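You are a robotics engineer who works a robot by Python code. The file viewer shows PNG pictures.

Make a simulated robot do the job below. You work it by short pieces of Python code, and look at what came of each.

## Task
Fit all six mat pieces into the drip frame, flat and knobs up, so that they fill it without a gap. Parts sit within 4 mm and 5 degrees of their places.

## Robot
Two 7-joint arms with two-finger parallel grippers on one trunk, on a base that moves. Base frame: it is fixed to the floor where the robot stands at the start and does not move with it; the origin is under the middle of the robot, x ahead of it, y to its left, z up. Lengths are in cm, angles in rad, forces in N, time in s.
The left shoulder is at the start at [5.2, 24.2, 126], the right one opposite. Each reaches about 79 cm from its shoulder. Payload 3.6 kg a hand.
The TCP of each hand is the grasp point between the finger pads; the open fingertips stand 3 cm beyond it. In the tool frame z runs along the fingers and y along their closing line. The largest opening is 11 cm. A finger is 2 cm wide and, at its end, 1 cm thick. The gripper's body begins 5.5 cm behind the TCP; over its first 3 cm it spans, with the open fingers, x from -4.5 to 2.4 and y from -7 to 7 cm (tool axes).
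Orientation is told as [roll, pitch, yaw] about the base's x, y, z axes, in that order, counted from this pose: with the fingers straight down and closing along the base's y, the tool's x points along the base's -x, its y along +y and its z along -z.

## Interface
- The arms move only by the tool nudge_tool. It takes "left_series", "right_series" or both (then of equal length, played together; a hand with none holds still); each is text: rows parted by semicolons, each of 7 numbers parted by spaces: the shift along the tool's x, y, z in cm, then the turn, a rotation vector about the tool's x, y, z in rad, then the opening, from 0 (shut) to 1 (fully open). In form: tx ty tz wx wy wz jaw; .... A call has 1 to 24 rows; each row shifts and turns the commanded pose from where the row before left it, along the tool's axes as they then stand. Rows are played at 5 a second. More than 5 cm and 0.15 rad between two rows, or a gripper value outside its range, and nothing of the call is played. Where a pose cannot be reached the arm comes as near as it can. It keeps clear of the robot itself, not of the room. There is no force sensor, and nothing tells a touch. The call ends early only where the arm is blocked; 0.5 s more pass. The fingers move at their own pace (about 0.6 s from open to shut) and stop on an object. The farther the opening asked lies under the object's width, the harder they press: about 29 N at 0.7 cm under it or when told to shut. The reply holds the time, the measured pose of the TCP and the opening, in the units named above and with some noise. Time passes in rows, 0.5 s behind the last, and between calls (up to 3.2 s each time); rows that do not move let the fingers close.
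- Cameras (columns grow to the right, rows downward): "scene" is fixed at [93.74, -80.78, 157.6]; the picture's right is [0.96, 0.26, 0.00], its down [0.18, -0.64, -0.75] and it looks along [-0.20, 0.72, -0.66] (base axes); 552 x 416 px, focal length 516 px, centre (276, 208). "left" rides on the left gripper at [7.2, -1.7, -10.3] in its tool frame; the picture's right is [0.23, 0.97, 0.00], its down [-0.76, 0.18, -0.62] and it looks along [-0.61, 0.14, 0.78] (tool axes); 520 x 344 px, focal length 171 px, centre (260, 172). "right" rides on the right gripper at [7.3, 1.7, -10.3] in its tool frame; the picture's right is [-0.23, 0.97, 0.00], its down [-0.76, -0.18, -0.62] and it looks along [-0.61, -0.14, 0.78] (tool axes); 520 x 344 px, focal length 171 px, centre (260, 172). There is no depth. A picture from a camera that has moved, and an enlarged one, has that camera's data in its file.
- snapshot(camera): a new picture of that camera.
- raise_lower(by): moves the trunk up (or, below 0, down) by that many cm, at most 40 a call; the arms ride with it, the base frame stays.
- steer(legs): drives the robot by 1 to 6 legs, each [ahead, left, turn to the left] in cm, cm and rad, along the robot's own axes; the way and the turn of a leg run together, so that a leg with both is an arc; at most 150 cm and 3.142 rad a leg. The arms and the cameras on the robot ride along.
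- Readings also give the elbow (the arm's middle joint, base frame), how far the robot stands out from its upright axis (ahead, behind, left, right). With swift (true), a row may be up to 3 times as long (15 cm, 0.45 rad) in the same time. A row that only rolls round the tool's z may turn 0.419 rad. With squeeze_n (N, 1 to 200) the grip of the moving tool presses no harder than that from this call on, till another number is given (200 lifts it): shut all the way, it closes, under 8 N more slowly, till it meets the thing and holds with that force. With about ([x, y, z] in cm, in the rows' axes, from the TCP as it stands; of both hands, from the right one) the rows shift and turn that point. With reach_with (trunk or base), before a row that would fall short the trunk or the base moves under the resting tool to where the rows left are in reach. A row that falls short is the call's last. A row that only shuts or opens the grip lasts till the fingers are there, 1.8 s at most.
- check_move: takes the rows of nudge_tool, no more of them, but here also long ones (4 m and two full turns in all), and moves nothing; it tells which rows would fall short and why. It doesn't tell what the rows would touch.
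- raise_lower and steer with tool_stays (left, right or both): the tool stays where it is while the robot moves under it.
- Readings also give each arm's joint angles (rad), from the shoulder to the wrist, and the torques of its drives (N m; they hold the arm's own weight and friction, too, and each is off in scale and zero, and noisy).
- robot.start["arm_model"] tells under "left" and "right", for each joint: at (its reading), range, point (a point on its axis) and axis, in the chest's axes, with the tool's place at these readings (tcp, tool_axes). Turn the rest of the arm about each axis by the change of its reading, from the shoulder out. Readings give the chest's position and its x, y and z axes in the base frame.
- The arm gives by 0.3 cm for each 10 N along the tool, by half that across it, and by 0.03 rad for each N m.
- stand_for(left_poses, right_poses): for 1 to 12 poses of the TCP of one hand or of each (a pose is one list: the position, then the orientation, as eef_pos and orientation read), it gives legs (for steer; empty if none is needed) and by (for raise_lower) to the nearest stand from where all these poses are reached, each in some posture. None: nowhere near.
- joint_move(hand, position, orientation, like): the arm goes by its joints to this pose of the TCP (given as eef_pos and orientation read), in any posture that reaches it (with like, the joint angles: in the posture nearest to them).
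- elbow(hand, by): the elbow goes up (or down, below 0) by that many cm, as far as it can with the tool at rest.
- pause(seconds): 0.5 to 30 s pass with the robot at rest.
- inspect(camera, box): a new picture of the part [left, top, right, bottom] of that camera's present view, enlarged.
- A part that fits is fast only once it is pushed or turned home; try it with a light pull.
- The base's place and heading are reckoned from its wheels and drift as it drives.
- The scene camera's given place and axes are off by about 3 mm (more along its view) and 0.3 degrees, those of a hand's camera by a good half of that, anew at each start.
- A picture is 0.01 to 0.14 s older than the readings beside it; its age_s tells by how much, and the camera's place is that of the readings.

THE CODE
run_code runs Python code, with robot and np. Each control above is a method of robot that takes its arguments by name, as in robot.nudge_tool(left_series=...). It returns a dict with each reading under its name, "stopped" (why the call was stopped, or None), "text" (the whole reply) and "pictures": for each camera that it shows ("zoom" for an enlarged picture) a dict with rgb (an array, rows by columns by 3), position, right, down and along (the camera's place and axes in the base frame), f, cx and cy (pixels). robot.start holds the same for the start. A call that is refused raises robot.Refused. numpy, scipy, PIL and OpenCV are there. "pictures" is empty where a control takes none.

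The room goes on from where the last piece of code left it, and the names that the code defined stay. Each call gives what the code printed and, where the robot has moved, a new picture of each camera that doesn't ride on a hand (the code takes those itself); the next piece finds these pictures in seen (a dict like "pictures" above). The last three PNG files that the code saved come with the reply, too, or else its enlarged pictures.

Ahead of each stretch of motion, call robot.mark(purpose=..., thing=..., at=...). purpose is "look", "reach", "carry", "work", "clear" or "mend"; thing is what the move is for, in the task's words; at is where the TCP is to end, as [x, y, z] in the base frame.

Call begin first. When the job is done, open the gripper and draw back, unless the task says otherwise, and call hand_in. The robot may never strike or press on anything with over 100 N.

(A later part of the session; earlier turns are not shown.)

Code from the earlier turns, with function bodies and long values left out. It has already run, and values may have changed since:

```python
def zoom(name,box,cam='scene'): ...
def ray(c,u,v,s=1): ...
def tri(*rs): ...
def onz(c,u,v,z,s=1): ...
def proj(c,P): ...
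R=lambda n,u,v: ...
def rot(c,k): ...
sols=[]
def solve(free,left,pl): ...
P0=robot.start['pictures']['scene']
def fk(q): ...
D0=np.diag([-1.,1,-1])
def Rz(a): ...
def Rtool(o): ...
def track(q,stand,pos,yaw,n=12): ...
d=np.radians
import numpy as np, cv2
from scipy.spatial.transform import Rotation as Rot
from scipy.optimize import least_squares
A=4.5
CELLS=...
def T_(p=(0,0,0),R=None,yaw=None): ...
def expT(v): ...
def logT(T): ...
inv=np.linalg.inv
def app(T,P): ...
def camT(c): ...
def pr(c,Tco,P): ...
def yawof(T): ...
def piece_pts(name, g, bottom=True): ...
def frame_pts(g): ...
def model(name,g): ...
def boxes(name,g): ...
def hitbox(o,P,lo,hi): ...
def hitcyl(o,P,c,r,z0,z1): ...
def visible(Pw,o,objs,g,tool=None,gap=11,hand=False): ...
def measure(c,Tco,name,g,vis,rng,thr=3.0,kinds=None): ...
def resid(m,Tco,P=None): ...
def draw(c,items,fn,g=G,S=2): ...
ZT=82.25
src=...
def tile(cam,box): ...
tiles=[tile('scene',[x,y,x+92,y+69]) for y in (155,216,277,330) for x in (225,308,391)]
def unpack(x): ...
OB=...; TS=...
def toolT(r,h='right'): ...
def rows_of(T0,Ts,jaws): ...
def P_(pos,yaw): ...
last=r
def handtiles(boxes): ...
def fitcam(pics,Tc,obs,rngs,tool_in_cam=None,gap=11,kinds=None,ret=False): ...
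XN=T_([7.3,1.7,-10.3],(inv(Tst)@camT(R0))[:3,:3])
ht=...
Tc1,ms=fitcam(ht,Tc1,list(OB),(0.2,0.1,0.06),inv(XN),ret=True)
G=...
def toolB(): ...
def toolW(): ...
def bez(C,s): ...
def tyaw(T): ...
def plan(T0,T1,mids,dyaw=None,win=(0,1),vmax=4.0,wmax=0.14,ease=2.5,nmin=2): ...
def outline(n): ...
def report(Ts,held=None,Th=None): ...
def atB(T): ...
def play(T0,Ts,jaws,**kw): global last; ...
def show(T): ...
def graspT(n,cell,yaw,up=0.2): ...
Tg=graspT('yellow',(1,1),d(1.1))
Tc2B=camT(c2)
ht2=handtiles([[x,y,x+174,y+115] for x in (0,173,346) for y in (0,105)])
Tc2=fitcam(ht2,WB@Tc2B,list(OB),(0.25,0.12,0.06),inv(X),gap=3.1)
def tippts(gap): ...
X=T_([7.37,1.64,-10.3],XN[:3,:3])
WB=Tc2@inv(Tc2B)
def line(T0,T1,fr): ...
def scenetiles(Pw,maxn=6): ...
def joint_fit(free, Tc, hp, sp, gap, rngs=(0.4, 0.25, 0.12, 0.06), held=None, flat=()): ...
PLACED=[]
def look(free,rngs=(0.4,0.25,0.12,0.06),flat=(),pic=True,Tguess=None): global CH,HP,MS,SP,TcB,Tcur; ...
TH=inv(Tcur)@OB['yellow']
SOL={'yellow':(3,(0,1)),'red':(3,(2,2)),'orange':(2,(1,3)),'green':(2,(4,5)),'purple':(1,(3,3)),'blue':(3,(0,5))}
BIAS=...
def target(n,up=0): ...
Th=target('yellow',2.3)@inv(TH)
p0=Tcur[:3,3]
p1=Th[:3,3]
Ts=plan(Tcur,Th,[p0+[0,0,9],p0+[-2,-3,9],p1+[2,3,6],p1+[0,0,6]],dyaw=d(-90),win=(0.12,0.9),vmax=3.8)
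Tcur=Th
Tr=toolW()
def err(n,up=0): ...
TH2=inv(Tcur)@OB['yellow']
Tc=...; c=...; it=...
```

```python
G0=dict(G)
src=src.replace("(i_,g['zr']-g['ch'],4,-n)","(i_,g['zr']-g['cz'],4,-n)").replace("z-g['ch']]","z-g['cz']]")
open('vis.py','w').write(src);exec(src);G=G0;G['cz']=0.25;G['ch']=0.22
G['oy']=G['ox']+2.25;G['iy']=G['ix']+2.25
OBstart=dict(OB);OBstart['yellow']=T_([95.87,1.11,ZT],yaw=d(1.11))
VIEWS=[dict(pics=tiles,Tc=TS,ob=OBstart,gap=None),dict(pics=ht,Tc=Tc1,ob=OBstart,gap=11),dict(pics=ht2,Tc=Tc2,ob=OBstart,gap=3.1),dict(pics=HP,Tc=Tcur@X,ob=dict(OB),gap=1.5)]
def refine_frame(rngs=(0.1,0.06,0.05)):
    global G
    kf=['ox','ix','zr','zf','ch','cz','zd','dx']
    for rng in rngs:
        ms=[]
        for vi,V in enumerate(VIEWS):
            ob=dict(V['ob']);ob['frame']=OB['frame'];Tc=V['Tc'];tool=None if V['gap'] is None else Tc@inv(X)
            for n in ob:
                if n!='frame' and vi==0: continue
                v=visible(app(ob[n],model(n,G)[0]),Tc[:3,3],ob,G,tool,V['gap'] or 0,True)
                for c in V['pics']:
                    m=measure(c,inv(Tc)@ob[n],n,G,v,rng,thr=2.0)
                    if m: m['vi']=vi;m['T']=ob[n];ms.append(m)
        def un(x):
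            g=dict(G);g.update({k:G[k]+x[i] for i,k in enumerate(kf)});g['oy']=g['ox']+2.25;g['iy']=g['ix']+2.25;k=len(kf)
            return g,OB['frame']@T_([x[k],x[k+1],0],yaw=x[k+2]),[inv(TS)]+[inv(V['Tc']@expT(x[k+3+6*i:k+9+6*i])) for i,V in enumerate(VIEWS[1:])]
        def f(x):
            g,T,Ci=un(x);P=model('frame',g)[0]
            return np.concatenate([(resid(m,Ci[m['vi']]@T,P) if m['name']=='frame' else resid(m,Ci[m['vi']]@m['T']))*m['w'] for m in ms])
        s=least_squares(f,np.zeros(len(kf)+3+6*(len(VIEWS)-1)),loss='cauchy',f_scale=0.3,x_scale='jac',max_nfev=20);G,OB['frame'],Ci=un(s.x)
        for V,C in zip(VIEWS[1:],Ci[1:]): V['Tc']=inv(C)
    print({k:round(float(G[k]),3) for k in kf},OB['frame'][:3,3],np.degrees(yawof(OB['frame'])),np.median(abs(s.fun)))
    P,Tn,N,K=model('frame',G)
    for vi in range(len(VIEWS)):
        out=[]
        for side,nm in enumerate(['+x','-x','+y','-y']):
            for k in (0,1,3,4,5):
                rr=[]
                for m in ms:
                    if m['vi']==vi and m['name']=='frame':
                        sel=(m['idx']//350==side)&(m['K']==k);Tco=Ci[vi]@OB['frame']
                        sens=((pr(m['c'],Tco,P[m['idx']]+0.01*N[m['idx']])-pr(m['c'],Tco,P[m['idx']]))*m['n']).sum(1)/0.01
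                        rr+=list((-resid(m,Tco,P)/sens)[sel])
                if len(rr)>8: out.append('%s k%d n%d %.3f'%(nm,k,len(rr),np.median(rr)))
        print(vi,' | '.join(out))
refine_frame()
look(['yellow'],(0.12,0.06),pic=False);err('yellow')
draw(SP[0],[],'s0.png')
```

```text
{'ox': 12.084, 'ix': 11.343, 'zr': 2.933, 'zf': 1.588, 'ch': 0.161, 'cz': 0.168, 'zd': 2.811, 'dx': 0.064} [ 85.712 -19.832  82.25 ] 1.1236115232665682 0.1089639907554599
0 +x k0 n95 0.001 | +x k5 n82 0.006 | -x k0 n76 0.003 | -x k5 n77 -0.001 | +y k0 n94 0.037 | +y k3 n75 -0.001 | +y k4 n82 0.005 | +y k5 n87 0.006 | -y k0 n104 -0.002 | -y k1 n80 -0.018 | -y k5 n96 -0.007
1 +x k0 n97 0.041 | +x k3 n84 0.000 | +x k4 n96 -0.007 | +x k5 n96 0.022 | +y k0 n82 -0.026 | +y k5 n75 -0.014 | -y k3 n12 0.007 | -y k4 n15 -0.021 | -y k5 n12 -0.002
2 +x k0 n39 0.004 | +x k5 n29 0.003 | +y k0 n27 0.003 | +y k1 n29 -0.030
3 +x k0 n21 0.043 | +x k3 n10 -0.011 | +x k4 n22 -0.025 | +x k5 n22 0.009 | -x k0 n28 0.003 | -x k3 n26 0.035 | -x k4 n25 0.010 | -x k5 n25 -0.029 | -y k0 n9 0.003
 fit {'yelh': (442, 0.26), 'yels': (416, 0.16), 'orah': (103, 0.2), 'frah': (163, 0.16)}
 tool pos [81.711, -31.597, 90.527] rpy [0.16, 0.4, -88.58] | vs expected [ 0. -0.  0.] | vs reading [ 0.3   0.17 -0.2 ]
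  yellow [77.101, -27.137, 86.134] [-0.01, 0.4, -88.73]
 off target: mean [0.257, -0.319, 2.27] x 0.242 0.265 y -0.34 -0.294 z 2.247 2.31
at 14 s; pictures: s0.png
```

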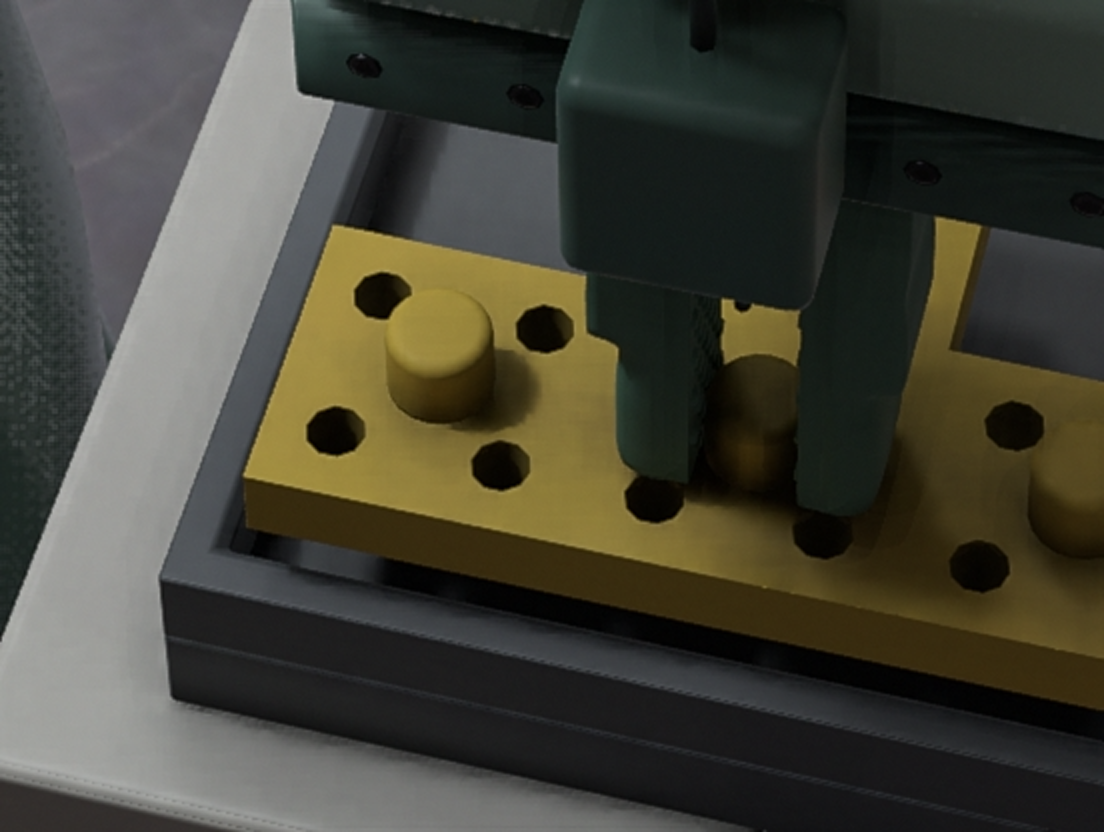

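```python
def shift_to(n,up,fr=(0.6,1)):
    global Tcur
    TH=inv(Tcur)@OB[n];T1=target(n,up)@inv(TH)
    play(Tcur,line(Tcur,T1,fr),0);Tcur=T1;OB[n]=T1@TH
shift_to('yellow',1.55)
look(['yellow'],(0.25,0.12,0.06),pic=False);err('yellow');draw(CH,[],'hand.png')
```

```text
t 14.6 stopped None gap 1.33 q [1.232, 2.026, -2.073, 2.29, -2.361, 0.937, -0.696] elbow [70.79, -47.46, 129.55] chest z 126.21
 fit {'yelh': (442, 0.25), 'yels': (410, 0.13), 'orah': (89, 0.19), 'frah': (247, 0.15)}
 tool pos [81.411, -31.055, 89.648] rpy [0.29, -0.1, -88.62] | vs expected [-0.03  0.19 -0.17] | vs reading [ 0.25 -0.   -0.16]
  yellow [76.817, -26.63, 85.201] [0.14, -0.1, -88.78]
 off target: mean [-0.021, 0.188, 1.385] x -0.031 -0.015 y 0.174 0.205 z 1.362 1.414
at 15 s; pictures: scene, hand.png
```

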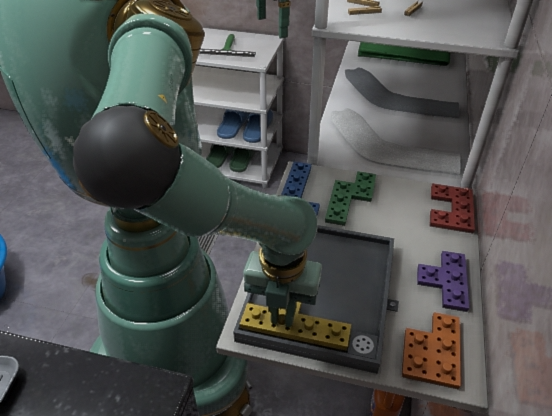

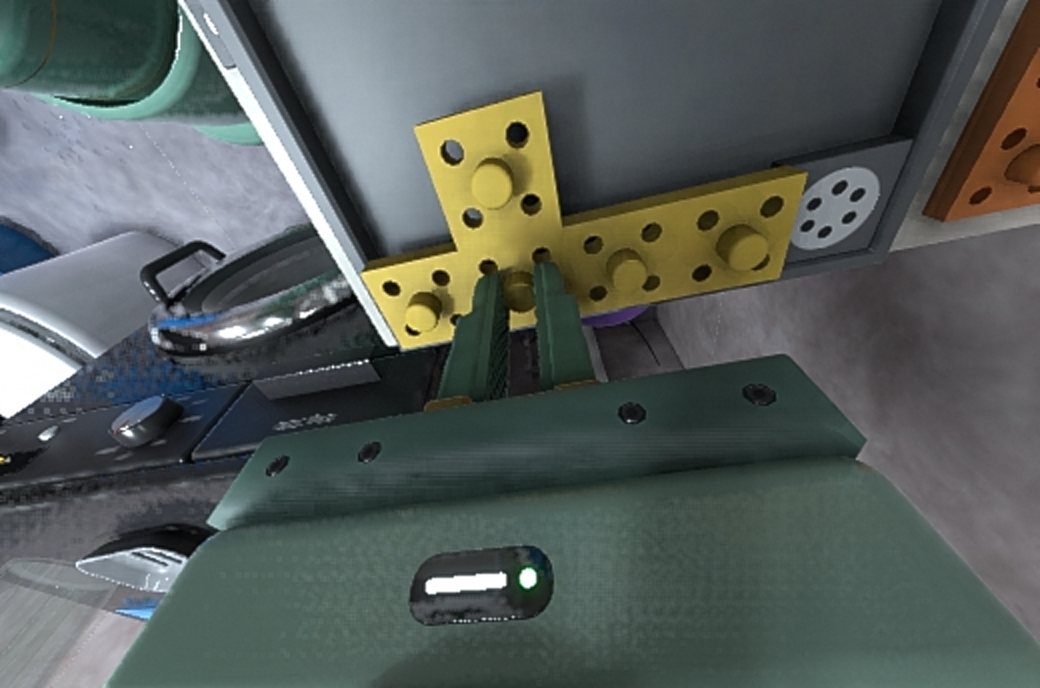

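```python
r=robot.pause(seconds=1.0);last=r;print(r['time_s'],r['right_joint angles'])
look(['yellow'],(0.25,0.12,0.06),pic=False);err('yellow');draw(CH,[],'hand.png')
```

```text
15.6 [1.23, 2.028, -2.073, 2.29, -2.36, 0.937, -0.698]
 fit {'yelh': (442, 0.24), 'yels': (412, 0.12), 'orah': (87, 0.12), 'frah': (248, 0.16)}
 tool pos [81.399, -31.069, 89.656] rpy [0.26, -0.08, -88.64] | vs expected [-0.01 -0.01  0.01] | vs reading [ 0.24  0.   -0.16]
  yellow [76.804, -26.641, 85.213] [0.11, -0.09, -88.8]
 off target: mean [-0.035, 0.176, 1.393] x -0.043 -0.03 y 0.164 0.189 z 1.374 1.416
at 16 s; pictures: scene, hand.png
```

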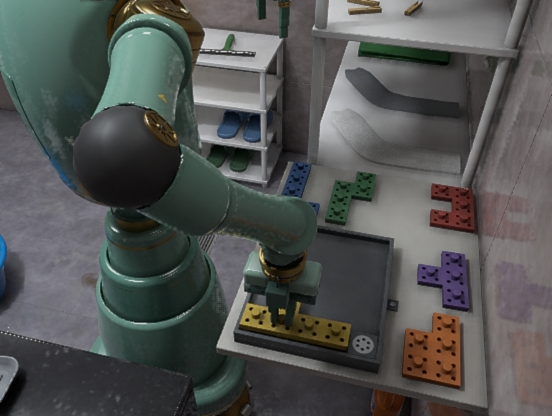

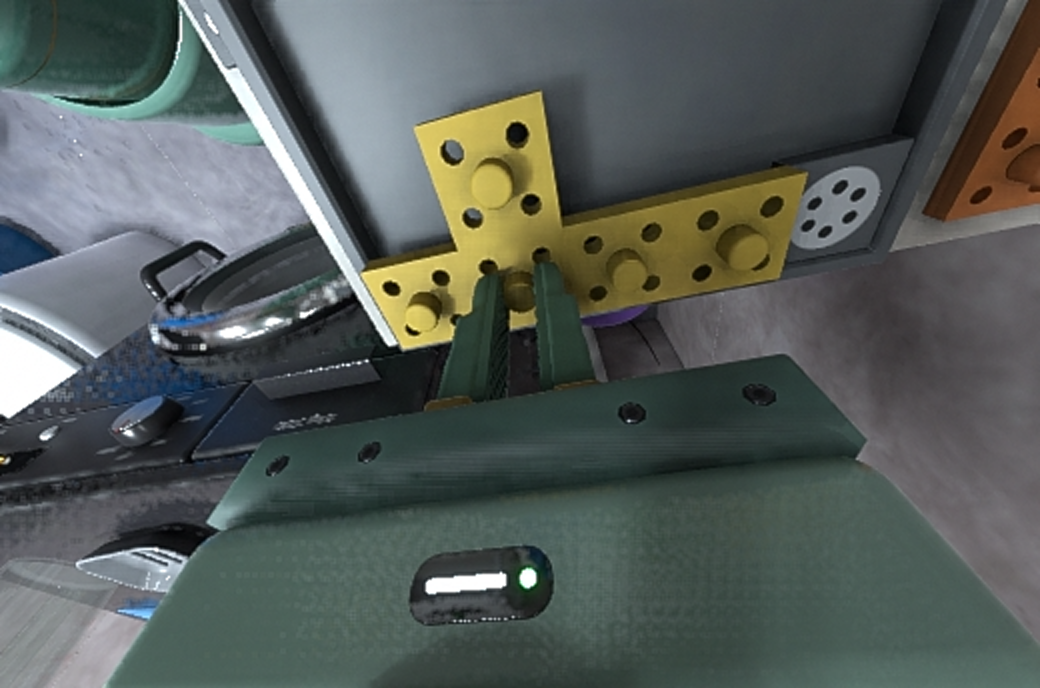

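```python
shift_to('yellow',0.0,(0.35,0.75,1))
look(['yellow'],(0.25,0.12,0.06),pic=False);err('yellow');draw(CH,[],'hand.png');print(logT(inv(TH)@inv(Tcur)@OB['yellow']))
```

```text
t 16.5 stopped None gap 1.33 q [1.241, 1.99, -2.124, 2.255, -2.386, 0.895, -0.654] elbow [71.73, -47.09, 129.03] chest z 126.21
 fit {'yelh': (442, 0.23), 'yels': (364, 0.14), 'orah': (51, 0.17), 'frah': (248, 0.18)}
 tool pos [81.394, -31.189, 88.254] rpy [0.24, 0.0, -88.62] | vs expected [-0.05  0.06 -0.01] | vs reading [ 0.23  0.16 -0.11]
  yellow [76.791, -26.755, 83.834] [0.06, 0.12, -88.75]
 off target: mean [-0.047, 0.067, -0.006] x -0.059 -0.04 y 0.048 0.087 z -0.021 0.007
[-0.008 -0.005  0.032 -0.001  0.004  0.001]
at 17 s; pictures: scene, hand.png
```

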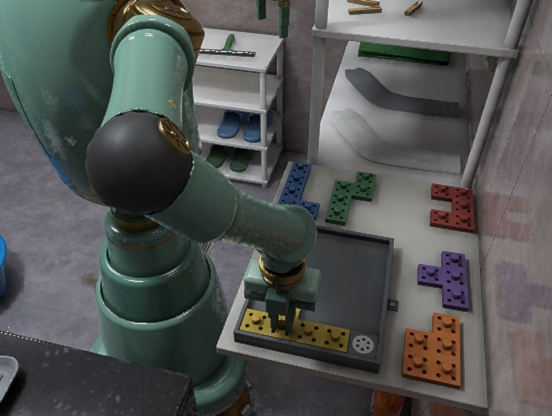

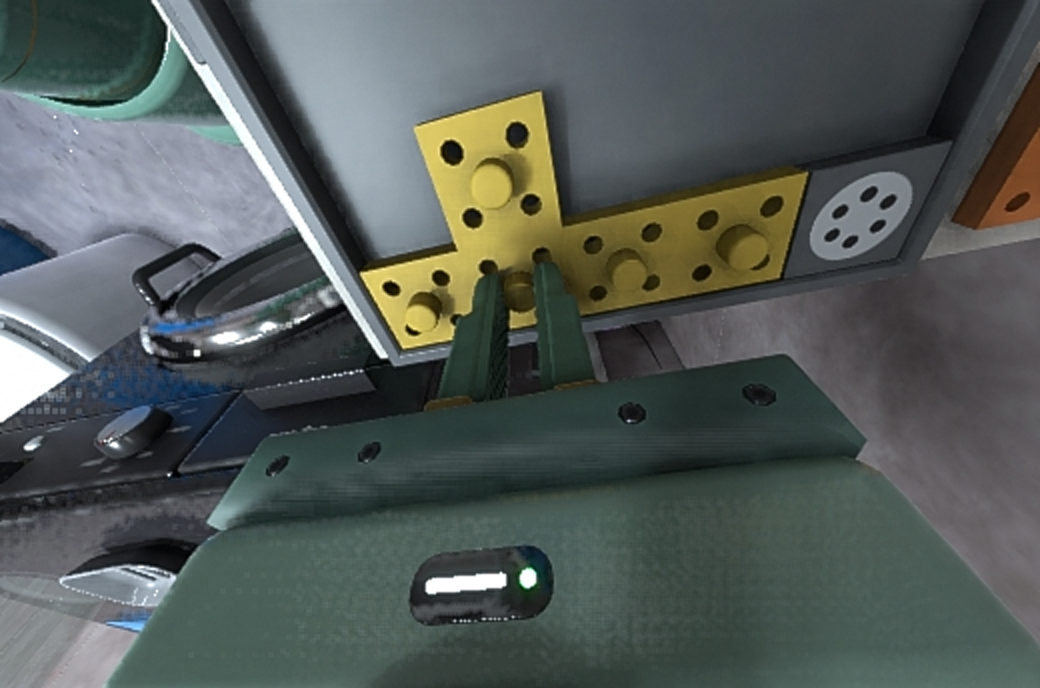

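```python
Tcmd=Tcur.copy()
_play=play
def play(T0,Ts,jaws,**kw):
    global Tcmd
    r=_play(T0,Ts,jaws,**kw);Tcmd=Tcmd@inv(T0)@Ts[-1];return r
def blend(a=0.3):
    global Tcmd
    e=logT(inv(Tcmd)@Tcur);print(' actual-cmd (tool axes)',e[:3].round(2),np.degrees(e[3:]).round(2));Tcmd=Tcmd@expT(a*e)
def release(n,jaw=0.25):
    global Tcur
    up=T_([0,0,3.5])@Tcur
    robot.mark(purpose='clear',thing=n+' mat piece',at=atB(up))
    play(Tcur,[Tcur,Tcur]+line(Tcur,up,(0.35,1)),[jaw]*4);Tcur=up;PLACED.append(n)
def reach(n,cell,yaw,dyaw=None,jaw=0.28,h=4):
    global Tcur,Tg
    Tg=graspT(n,cell,d(yaw));Tp=T_([0,0,2.0])@Tg;T0=Tcmd.copy();p0=T0[:3,3];p1=Tp[:3,3];e=(p1-p0)*[1,1,0];e/=np.linalg.norm(e)
    Ts=plan(T0,Tp,[p0+[0,0,h]+3*e,p1+[0,0,h+3]-1*e],dyaw=dyaw,win=(0.0,0.85),vmax=4.4);report(Ts)
    txt=robot.check_move(right_series=rows_of(T0,Ts,[jaw]*len(Ts)))['text'];print(txt);assert 'every row' in txt
    robot.mark(purpose='reach',thing=n+' mat piece',at=atB(Tg))
    play(T0,Ts,jaw);Tcur=Tp
release('yellow')
reach('red',(0,0),-29)
look([],(0.6,0.35,0.2,0.1,0.06));blend()
def scenefit(ns,flat=False,rngs=(0.2,0.1,0.06),tool=True):
    sp=scenetiles(np.vstack([app(OB[n],outline(n)+[0,0,0.6]) for n in ns]))
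    for n in ns:
        for rng in rngs:
            v=visible(app(OB[n],model(n,G)[0]),TS[:3,3],OB,G,Tcur if tool else None,last['right_finger_gap'])
            ms=[m for m in (measure(c,inv(TS)@OB[n],n,G,v,rng,kinds=(2,)) for c in sp) if m]
            if not ms: break
            k=np.array([1,1,0,0,0,1] if flat else [1]*6)
            s=least_squares(lambda x:np.concatenate([resid(m,inv(TS)@OB[n]@expT(x*k))*m['w'] for m in ms]+[0.05*x]),np.zeros(6),loss='cauchy',f_scale=0.4,x_scale='jac');OB[n]=OB[n]@expT(s.x*k)
        print(n,len(s.fun),'med %.2f'%np.median(abs(s.fun)),np.round(OB[n][:3,3],3),np.round(np.degrees(Rot.from_matrix(OB[n][:3,:3]).as_euler('xyz')),2));err(n)
    return sp
sp=scenefit(['yellow'])
```

```text
t 18.0 stopped None gap 2.77 q [1.222, 2.089, -2.005, 2.332, -2.314, 0.991, -0.764] elbow [69.14, -48.02, 130.91] chest z 126.45
rows 14 hand max x 112.1 max y 13.7
 xy [(82, -30), (83, -28), (86, -25), (88, -22), (90, -18), (93, -15), (95, -12), (97, -8), (99, -5), (102, -1), (104, 2), (106, 4), (106, 5), (107, 6)]
every row is in reach
t 21.3 stopped None gap 3.04 q [1.307, 0.689, -1.576, 0.977, -2.087, 1.461, -2.033] elbow [89.82, -15.35, 117.09] chest z 126.32
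 fit {'redh': (397, 0.24), 'purh': (79, 0.13), 'frah': (35, 0.11)}
 tool pos [106.698, 5.475, 88.514] rpy [-0.21, 0.38, -29.59] | vs expected [ 0.11 -0.1  -0.12] | vs reading [0.03 0.08 0.08]
 actual-cmd (tool axes) [-0.14 -0.04  0.12] [0.21 0.38 0.59]
yellow 524 med 0.13 [ 76.807 -26.772  83.84 ] [ -0.     0.02 -88.8 ]
 off target: mean [-0.035, 0.044, 0.0] x -0.043 -0.031 y 0.033 0.057 z -0.001 0.003
at 21 s; pictures: scene, hand.png
```

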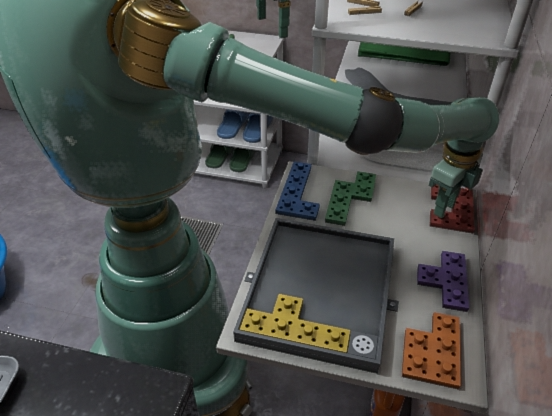

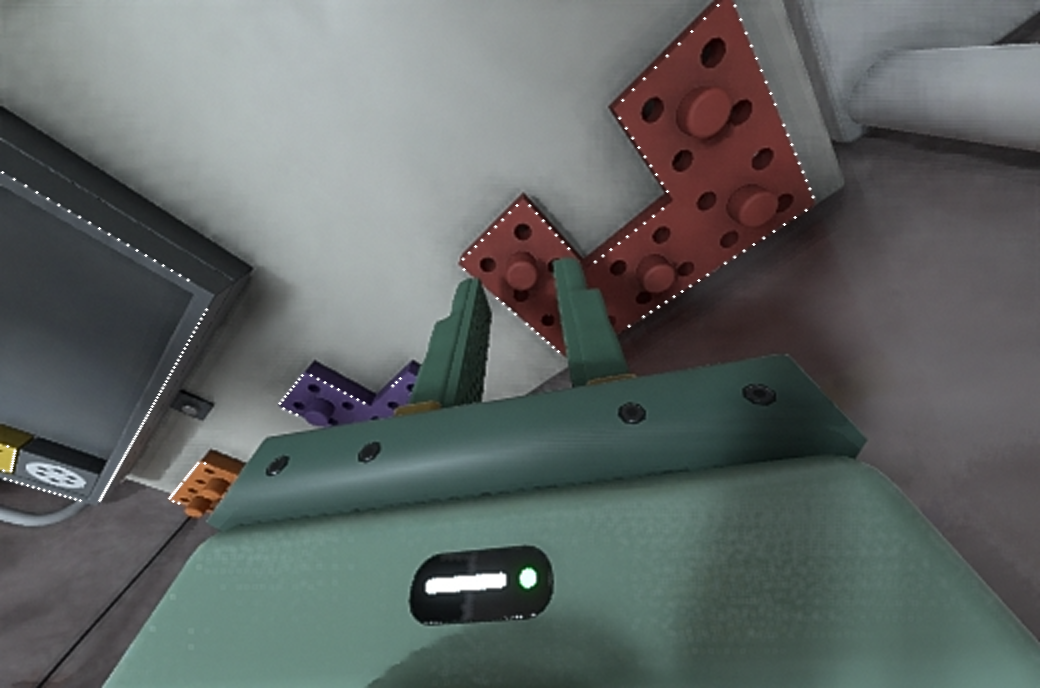

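```python
def grip(n,cell,jaw=0.28):
    global Tcur,TH
    T1=Tg.copy();T1[:3,:3]=Rz(tyaw(Tcur))@D0
    play(Tcur,line(Tcur,T1,[0.5,0.9,1,1]),[jaw]*3+[0]);Tcur=T1
    look([n],(0.3,0.15,0.06));blend()
    TH=inv(Tcur)@OB[n];print('knob in tool',app(TH,[cell[0]*A,cell[1]*A,G['t']]))
grip('red',(0,0))
def carry_plan(n,dyaw,off=(0,0),up=2.3,win=(0.15,0.9),lift=9,drop=6):
    Th=T_(app(T_(yaw=yawof(OB['frame'])),[off[0],off[1],0]))@target(n,up)@inv(TH);T0=Tcmd.copy()
    p0=T0[:3,3];p1=Th[:3,3];e=(p1-p0)*[1,1,0];e/=np.linalg.norm(e)
    Ts=plan(T0,Th,[p0+[0,0,lift],p0+3*e+[0,0,lift],p1-3*e+[0,0,drop],p1+[0,0,drop]],dyaw=d(dyaw),win=win,vmax=3.8,wmax=0.145);report(Ts,n,TH)
    txt=robot.check_move(right_series=rows_of(T0,Ts,[0]*len(Ts))[:])['text'] if len(Ts)<=24 else 'too long';print(txt)
    return T0,Ts
CP_=carry_plan('red',-90,off=(0,0.2),win=(0.2,0.9))
```

```text
t 23.1 stopped None gap 1.37 q [1.272, 0.668, -1.573, 0.944, -2.087, 1.415, -2.032] elbow [89.61, -15.19, 116.24] chest z 126.32
 fit {'redh': (364, 0.26), 'reds': (227, 0.11), 'purh': (44, 0.15), 'frah': (30, 0.1)}
 tool pos [106.494, 5.561, 86.701] rpy [0.19, -0.03, -29.05] | vs expected [-0.1  -0.02  0.07] | vs reading [0.07 0.1  0.01]
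  red [106.563, 5.512, 82.261] [-0.01, -0.03, 1.17]
 actual-cmd (tool axes) [-0.02 -0.09  0.01] [-0.04  0.23 -0.13]
knob in tool [-0.083 -0.02   3.257]
rows 17 hand max x 112.0 max y 13.7
 piece max x 113.3 max y 16.9 under z [83.3, 85.6, 88.4, 89.8, 90.5, 90.9, 91.1, 91.2, 91.3, 91.3, 91.2, 91.1, 90.7, 90.1, 88.5, 86.8, 86.1]
 xy [(107, 6), (106, 5), (105, 4), (103, 1), (101, -2), (99, -4), (97, -6), (96, -8), (94, -10), (93, -12), (91, -14), (90, -16), (89, -18), (87, -20), (86, -21), (86, -22), (86, -22)]
every row is in reach
at 23 s; pictures: scene, hand.png
```

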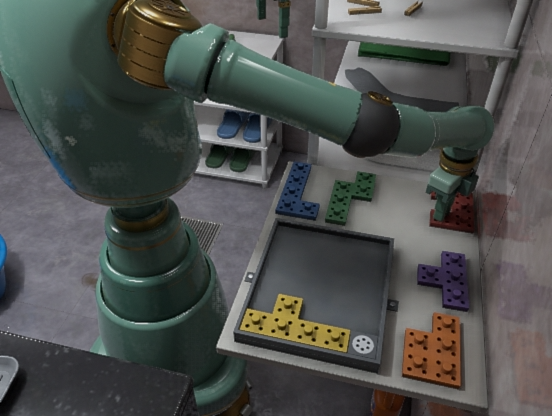

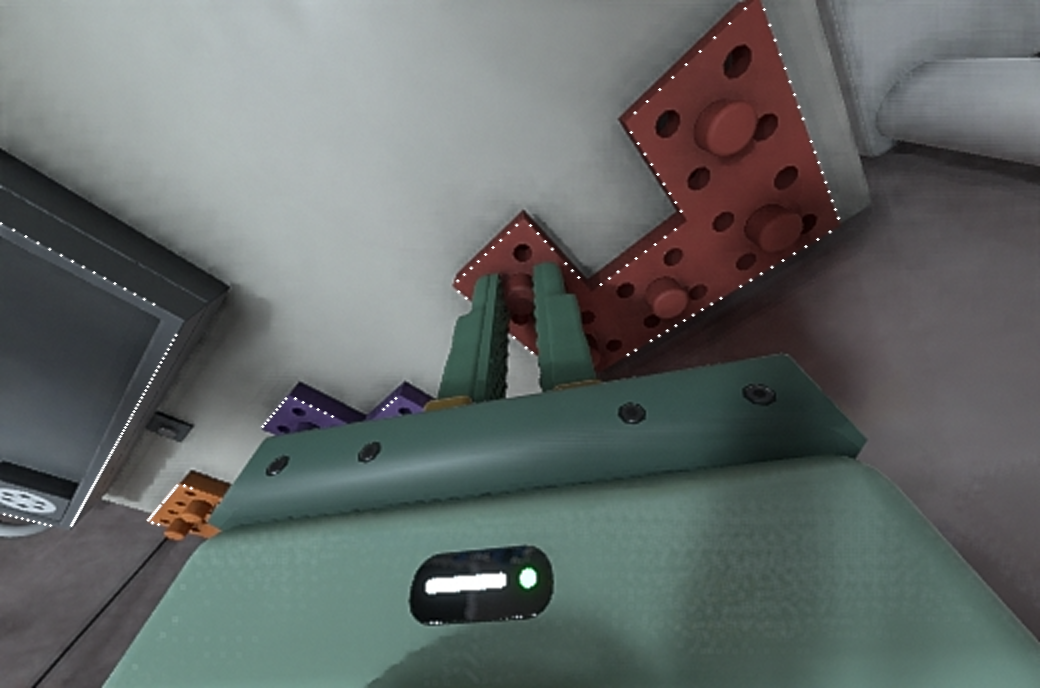

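```python
def carry(n,CP_):
    global Tcur
    T0,Ts=CP_
    robot.mark(purpose='carry',thing=n+' mat piece',at=atB(target(n)@inv(TH)))
    play(T0,Ts,0);Tcur=Ts[-1];OB[n]=Tcur@TH
    look([n],(0.6,0.35,0.2,0.1,0.06));blend();err(n)
    e=logT(inv(TH)@inv(Tcur)@OB[n]);print(' slip in hand',e[:3].round(3),np.degrees(e[3:]).round(2))
carry('red',CP_)
```

```text
t 26.9 stopped None gap 1.37 q [1.089, 1.754, -1.737, 2.279, -2.332, 1.134, -0.005] elbow [78.46, -43.35, 126.95] chest z 125.75
 fit {'yelh': (48, 0.08), 'redh': (367, 0.23), 'reds': (425, 0.11), 'orah': (150, 0.19), 'frah': (179, 0.14)}
 tool pos [85.817, -21.978, 90.594] rpy [0.23, 0.08, -118.99] | vs expected [-0.01 -0.13  0.02] | vs reading [ 0.24  0.09 -0.05]
  red [85.775, -22.036, 86.153] [0.07, 0.11, -88.64]
 actual-cmd (tool axes) [-0.12  0.05 -0.02] [-0.05  0.08 -0.11]
 off target: mean [0.0, 0.093, 2.315] x -0.02 0.017 y 0.066 0.12 z 2.299 2.332
 slip in hand [-0.006  0.    -0.001] [-0.02  0.07  0.12]
at 27 s; pictures: scene, hand.png
```

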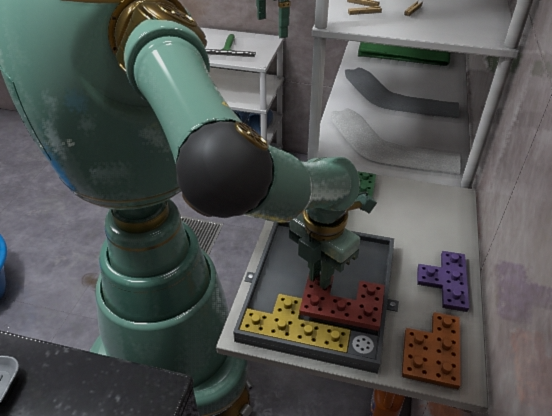

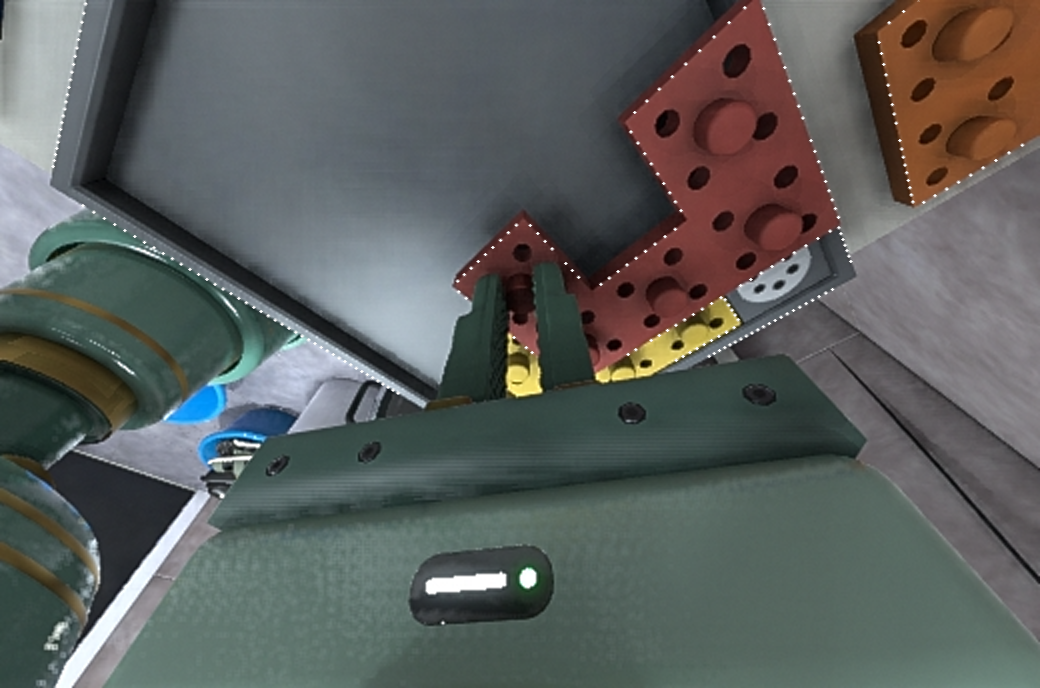

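```python
def shift_to(n,up,fr=(0.6,1),off=(0,0),via=None):
    global Tcur
    TH=inv(Tcur)@OB[n]
    tt=lambda u,o:T_(app(T_(yaw=yawof(OB['frame'])),[o[0],o[1],0]))@target(n,u)@inv(TH)
    T1=tt(up,off)
    Ts=line(Tcur,T1,fr) if via is None else [tt(u,o) for u,o in via]+[T1]
    play(Tcur,Ts,0);Tcur=T1;OB[n]=T1@TH
    look([n],(0.3,0.15,0.06));blend(0.2);err(n)
    e=logT(inv(TH)@inv(Tcur)@OB[n]);print(' slip in hand',e[:3].round(3),np.degrees(e[3:]).round(2))
shift_to('red',1.55,off=(0,0.1))
```

```text
t 27.6 stopped None gap 1.37 q [1.082, 1.737, -1.751, 2.26, -2.337, 1.115, 0.017] elbow [78.74, -43.0, 126.37] chest z 125.75
 fit {'yelh': (66, 0.13), 'redh': (366, 0.23), 'reds': (434, 0.11), 'orah': (148, 0.21), 'frah': (231, 0.17)}
 tool pos [85.888, -21.937, 89.875] rpy [0.07, -0.0, -119.48] | vs expected [0.06 0.01 0.05] | vs reading [ 0.4   0.08 -0.19]
  red [85.834, -21.994, 85.436] [-0.11, 0.13, -89.12]
 actual-cmd (tool axes) [-0.05  0.08 -0.06] [0.12 0.11 0.18]
 off target: mean [0.038, 0.097, 1.583] x 0.02 0.059 y 0.068 0.126 z 1.561 1.607
 slip in hand [-0.001  0.002  0.002] [-0.    0.01  0.01]
at 28 s; pictures: scene, hand.png
```

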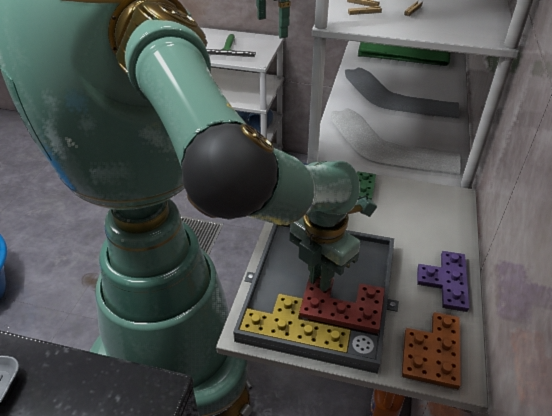

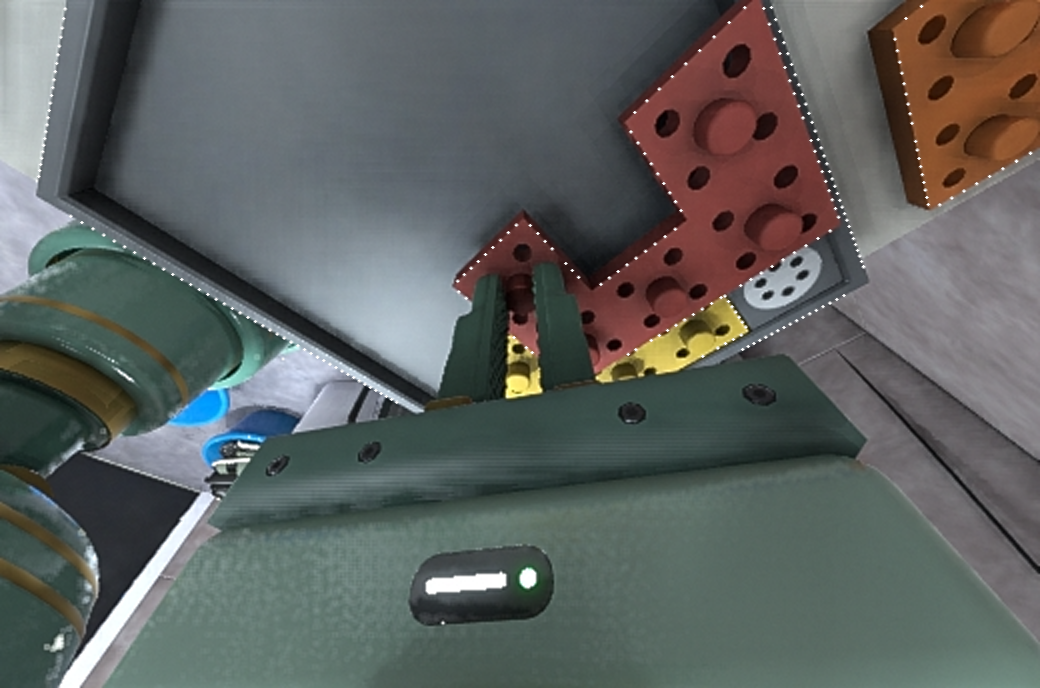

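```python
shift_to('red',0.0,off=(0.0,-0.08),via=[(0.9,(0.02,0.1)),(0.3,(0.01,0.03))])
```

```text
t 28.5 stopped None gap 1.37 q [1.058, 1.705, -1.78, 2.234, -2.381, 1.068, 0.07] elbow [79.3, -42.6, 125.92] chest z 125.75
 fit {'yelh': (71, 0.17), 'redh': (364, 0.19), 'reds': (405, 0.12), 'orah': (120, 0.22), 'frah': (218, 0.18)}
 tool pos [85.746, -22.142, 88.291] rpy [0.68, 0.1, -119.38] | vs expected [-0.09 -0.02  0.01] | vs reading [ 0.29  0.16 -0.14]
  red [85.733, -22.213, 83.849] [0.39, 0.02, -88.76]
 actual-cmd (tool axes) [-0.1  -0.01 -0.06] [-0.35  0.24  0.29]
 off target: mean [-0.05, -0.092, 0.04] x -0.06 -0.042 y -0.105 -0.078 z -0.006 0.087
 slip in hand [-0.002 -0.002 -0.003] [-0.07  0.11  0.26]
at 28 s; pictures: scene, hand.png
```

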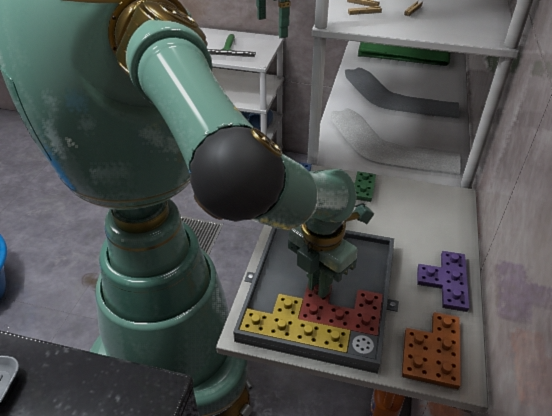

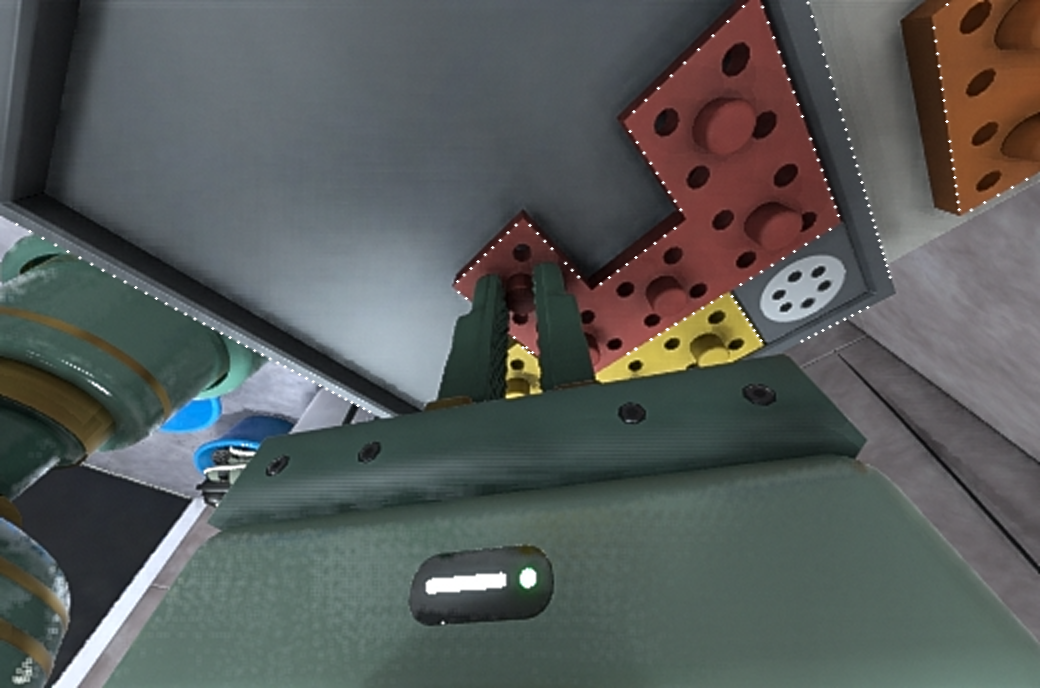

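```python
release('red')
reach('orange',(0,1),-70,h=2)
look([],(0.6,0.35,0.2,0.1,0.06));blend()
sp=scenefit(['yellow','red'])
```

```text
t 30.1 stopped None gap 2.75 q [1.08, 1.785, -1.695, 2.304, -2.32, 1.162, -0.023] elbow [77.86, -43.77, 127.64] chest z 125.75
rows 10 hand max x 111.3 max y -13.4
 xy [(87, -22), (89, -23), (91, -23), (93, -24), (95, -24), (97, -25), (100, -26), (102, -26), (104, -27), (104, -27)]
every row is in reach
t 32.5 stopped None gap 3.05 q [1.021, 1.511, -1.522, 1.485, -1.873, 1.155, -1.553] elbow [83.35, -39.05, 123.08] chest z 126.28
 fit {'yelh': (201, 0.23), 'redh': (356, 0.53), 'purh': (23, 0.44), 'orah': (332, 0.21), 'frah': (229, 0.26)}
 tool pos [103.873, -26.647, 88.691] rpy [-0.05, 0.2, -70.29] | vs expected [-0.03  0.09  0.06] | vs reading [ 0.29  0.13 -0.01]
 actual-cmd (tool axes) [ 0.09  0.01 -0.06] [0.05 0.2  0.29]
yellow 659 med 0.14 [ 76.807 -26.78   83.837] [  0.     0.04 -88.84]
 off target: mean [-0.037, 0.032, -0.004] x -0.041 -0.035 y 0.026 0.039 z -0.007 0.0
red 753 med 0.10 [ 85.722 -22.222  83.848] [  0.    -0.   -88.69]
 off target: mean [-0.058, -0.095, 0.009] x -0.074 -0.045 y -0.117 -0.073 z 0.009 0.009
at 32 s; pictures: scene, hand.png
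```

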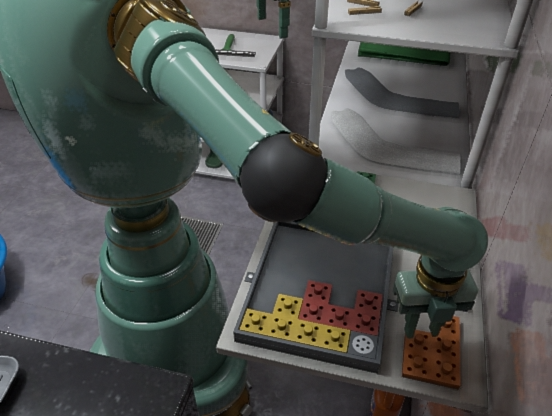

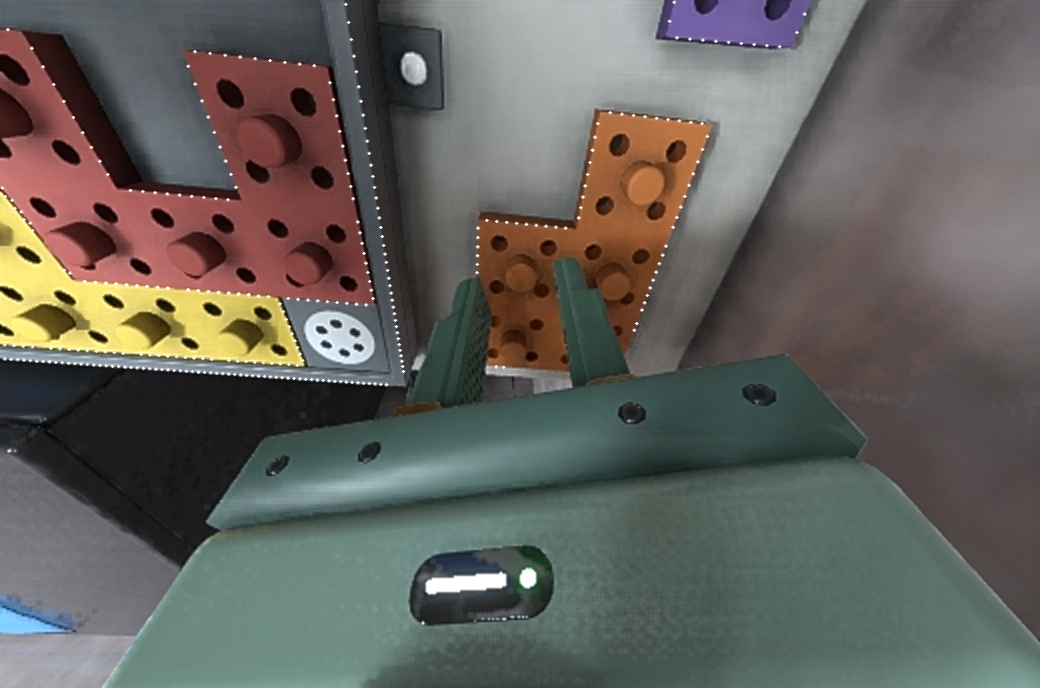

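```python
grip('orange',(0,1))
def half_plan(n,sgn,off=(0,0),up=2.4,lift=5.5,turn0=0.2):
    Th=T_(app(T_(yaw=yawof(OB['frame'])),[off[0],off[1],0]))@target(n,up)@inv(TH);T0=Tcmd.copy()
    p0=T0[:3,3];p1=Th[:3,3];e=(p1-p0)*[1,1,0];e/=np.linalg.norm(e)
    Tm=T_(p0+[0,0,lift]+1.5*e,Rz(sgn*turn0)@T0[:3,:3])
    A1=[T_(p0+[0,0,lift*a]+1.5*b*e,Rz(sgn*turn0*c)@T0[:3,:3]) for a,b,c in ((0.2,0,0),(0.55,0.1,0.1),(0.85,0.5,0.55),(1,1,1))]
    tot=sgn*np.pi-sgn*turn0;tot+=(tyaw(Th)-tyaw(Tm)-tot+np.pi)%(2*np.pi)-np.pi
    w=np.array([0.6]+[1]*19+[0.8,0.4,0.1]);u=np.cumsum(w)/w.sum();N=len(w)
    s=np.arange(1,N+1)/N;sx=np.clip(s/0.93,0,1);sx=0.5*sx+0.5*sx*sx*(3-2*sx);sx=1-(1-sx)**1.3
    zt=max(Tm[2,3],p1[2]+3.5);z=Tm[2,3]+(zt-Tm[2,3])*np.clip(s/0.2,0,1);q=np.clip((s-0.78)/0.22,0,1);z=z+(p1[2]-zt)*q*q*(3-2*q)
    res=Rot.from_matrix((Rz(tot)@Tm[:3,:3]).T@Th[:3,:3]).as_rotvec()
    A2=[T_([*(Tm[:2,3]+(p1[:2]-Tm[:2,3])*sx[i]),z[i]],Rz(tot*u[i])@Tm[:3,:3]@Rot.from_rotvec(res*u[i]).as_matrix()) for i in range(N)]
    report(A1+A2,n,TH);print('max turn',abs(tot)/w.sum())
    Ts=A1[-1:]+A2;print(robot.check_move(right_series=rows_of(T0,Ts,[0]*len(Ts)))['text'])
    return T0,A1,A2
HPn=half_plan('orange',-1,off=(0,0.25))
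```

```text
t 33.8 stopped None gap 1.38 q [0.988, 1.475, -1.536, 1.443, -1.861, 1.1, -1.534] elbow [83.8, -38.29, 122.61] chest z 126.28
 fit {'yelh': (154, 0.17), 'redh': (256, 0.33), 'purh': (10, 0.3), 'orah': (248, 0.19), 'oras': (445, 0.15), 'frah': (221, 0.37)}
 tool pos [103.862, -26.792, 86.672] rpy [-0.06, -0.37, -70.36] | vs expected [-0.04 -0.06  0.04] | vs reading [ 0.28  0.17 -0.13]
  orange [103.923, -31.242, 82.26] [-0.03, -0.06, 1.25]
 actual-cmd (tool axes) [ 0.03 -0.05 -0.08] [ 0.1  -0.23  0.27]
knob in tool [ 0.081 -0.016  3.232]
rows 27 hand max x 111.3 max y -15.2
 piece max x 110.7 max y -15.0 under z [83.3, 85.2, 86.9, 87.7, 88.1, 88.6, 89.0, 89.5, 89.7, 89.7, 89.7, 89.7, 89.7, 89.7, 89.7, 89.7, 89.7, 89.7, 89.7, 89.7, 89.7, 89.7, 89.3, 88.5, 87.4, 86.6, 86.2]
 xy [(104, -27), (104, -27), (103, -27), (102, -26), (102, -26), (101, -26), (100, -26), (99, -26), (97, -25), (96, -25), (95, -25), (93, -25), (92, -24), (91, -24), (89, -24), (88, -23), (87, -23), (86, -23), (85, -23), (84, -22), (83, -22), (82, -22), (82, -22), (81, -22), (81, -22), (81, -22), (81, -22)]
max turn 0.14101119424952172
every row is in reach
at 34 s; pictures: scene, hand.png
```

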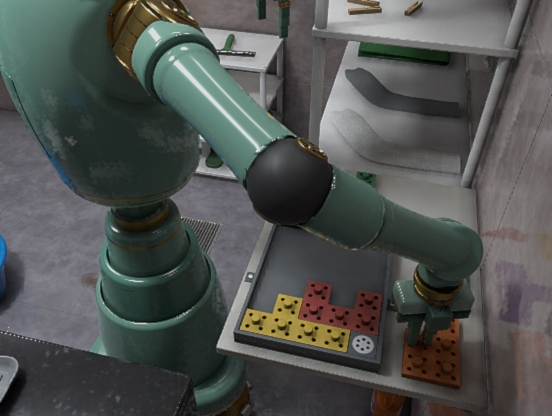

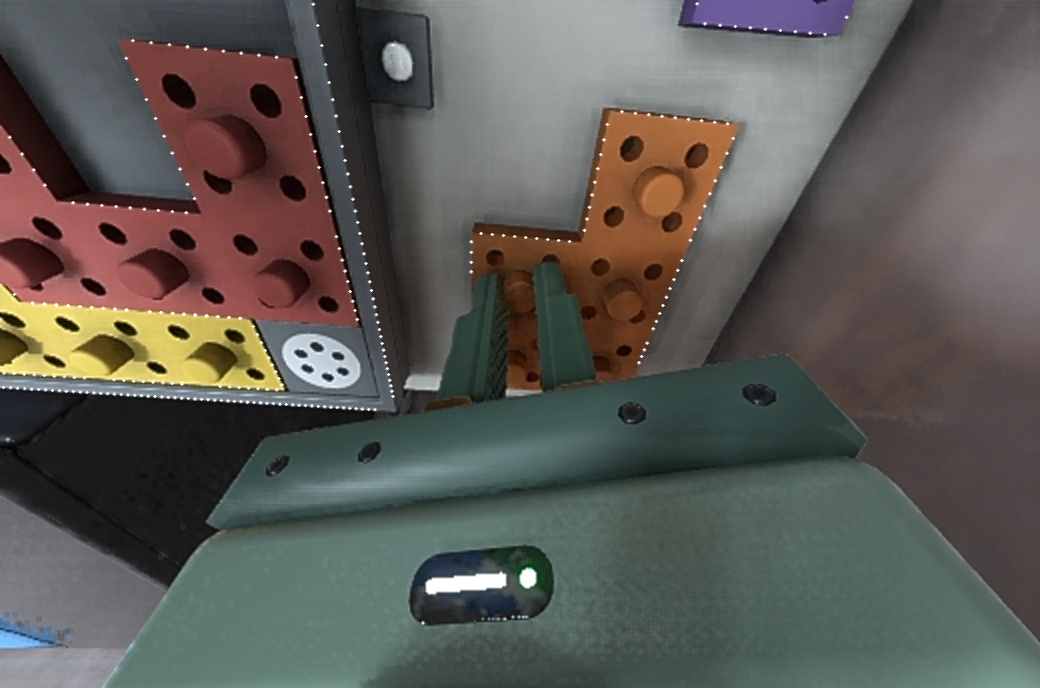

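```python
def half_carry(n,HPn):
    T0,A1,A2=HPn
    robot.mark(purpose='carry',thing=n+' mat piece',at=atB(target(n)@inv(TH)))
    play(T0,A1,0);carry(n,(A1[-1],A2))
half_carry('orange',HPn)
```

```text
t 35.2 stopped None gap 1.38 q [1.042, 1.606, -1.47, 1.63, -1.93, 1.244, -1.321] elbow [81.59, -40.85, 125.1] chest z 126.28
t 40.0 stopped None gap 1.38 q [1.183, 1.794, -1.93, 2.414, -2.499, 1.138, 2.423] elbow [77.28, -44.61, 126.8] chest z 125.99
 fit {'yelh': (235, 0.45), 'redh': (389, 0.25), 'purh': (335, 0.08), 'orah': (248, 0.14), 'oras': (264, 0.14), 'frah': (87, 1.04)}
 tool pos [81.112, -22.045, 90.583] rpy [-0.24, -0.09, 109.65] | vs expected [-0.06 -0.15 -0.07] | vs reading [ 0.37 -0.13 -0.04]
  orange [81.073, -17.618, 86.145] [0.3, 0.19, -178.75]
 actual-cmd (tool axes) [0.12 0.1  0.07] [ 0.13  0.23 -0.13]
 off target: mean [-0.046, 0.079, 2.316] x -0.059 -0.029 y 0.069 0.09 z 2.273 2.357
 slip in hand [-0.003  0.007 -0.01 ] [ 0.12 -0.01 -0.  ]
at 40 s; pictures: scene, hand.png
```

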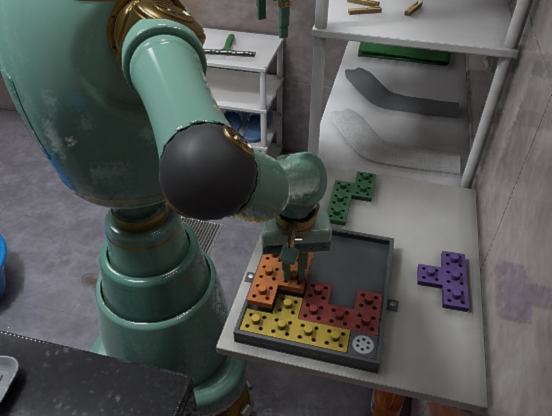

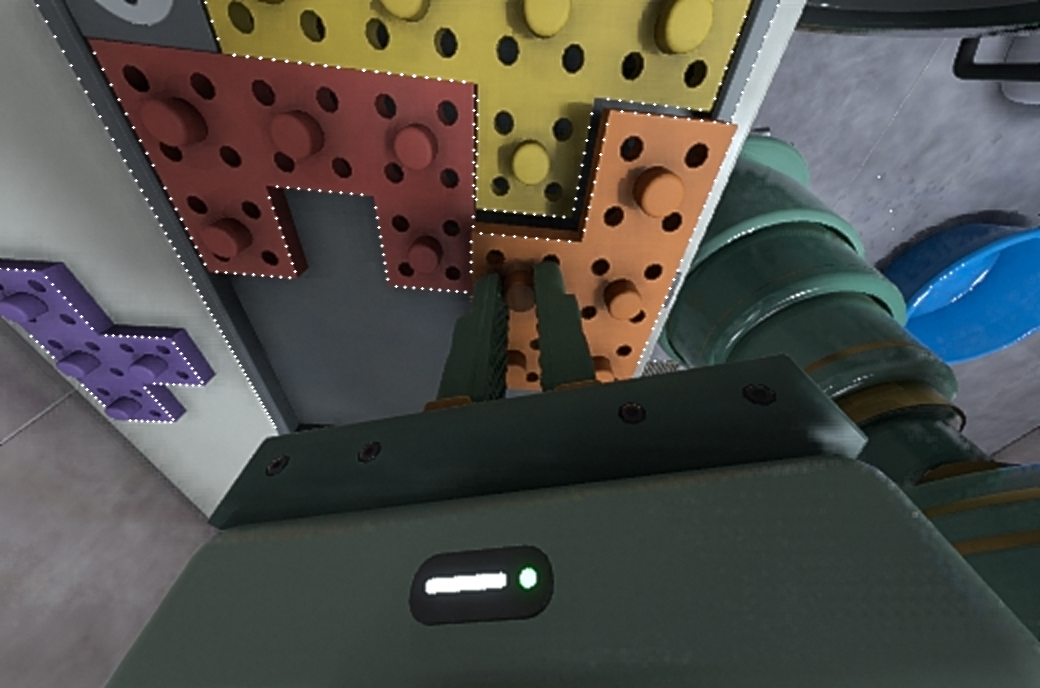

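```python
shift_to('orange',1.5,off=(-0.035,0.1))
```

```text
t 40.9 stopped None gap 1.38 q [1.176, 1.777, -1.95, 2.395, -2.512, 1.107, 2.449] elbow [77.61, -44.0, 126.59] chest z 125.99
 fit {'yelh': (234, 0.49), 'redh': (382, 0.29), 'purh': (330, 0.08), 'orah': (248, 0.13), 'oras': (261, 0.12), 'frah': (113, 0.91)}
 tool pos [81.178, -22.064, 89.789] rpy [-0.33, -0.36, 109.42] | vs expected [ 0.04 -0.01  0.04] | vs reading [ 0.39 -0.08 -0.12]
  orange [81.153, -17.614, 85.371] [0.03, 0.19, -178.96]
 actual-cmd (tool axes) [0.11 0.04 0.01] [0.26 0.23 0.  ]
 off target: mean [0.02, 0.09, 1.526] x 0.01 0.029 y 0.083 0.096 z 1.51 1.543
 slip in hand [ 0.003 -0.    -0.002] [0.01 0.   0.01]
at 41 s; pictures: scene, hand.png
```

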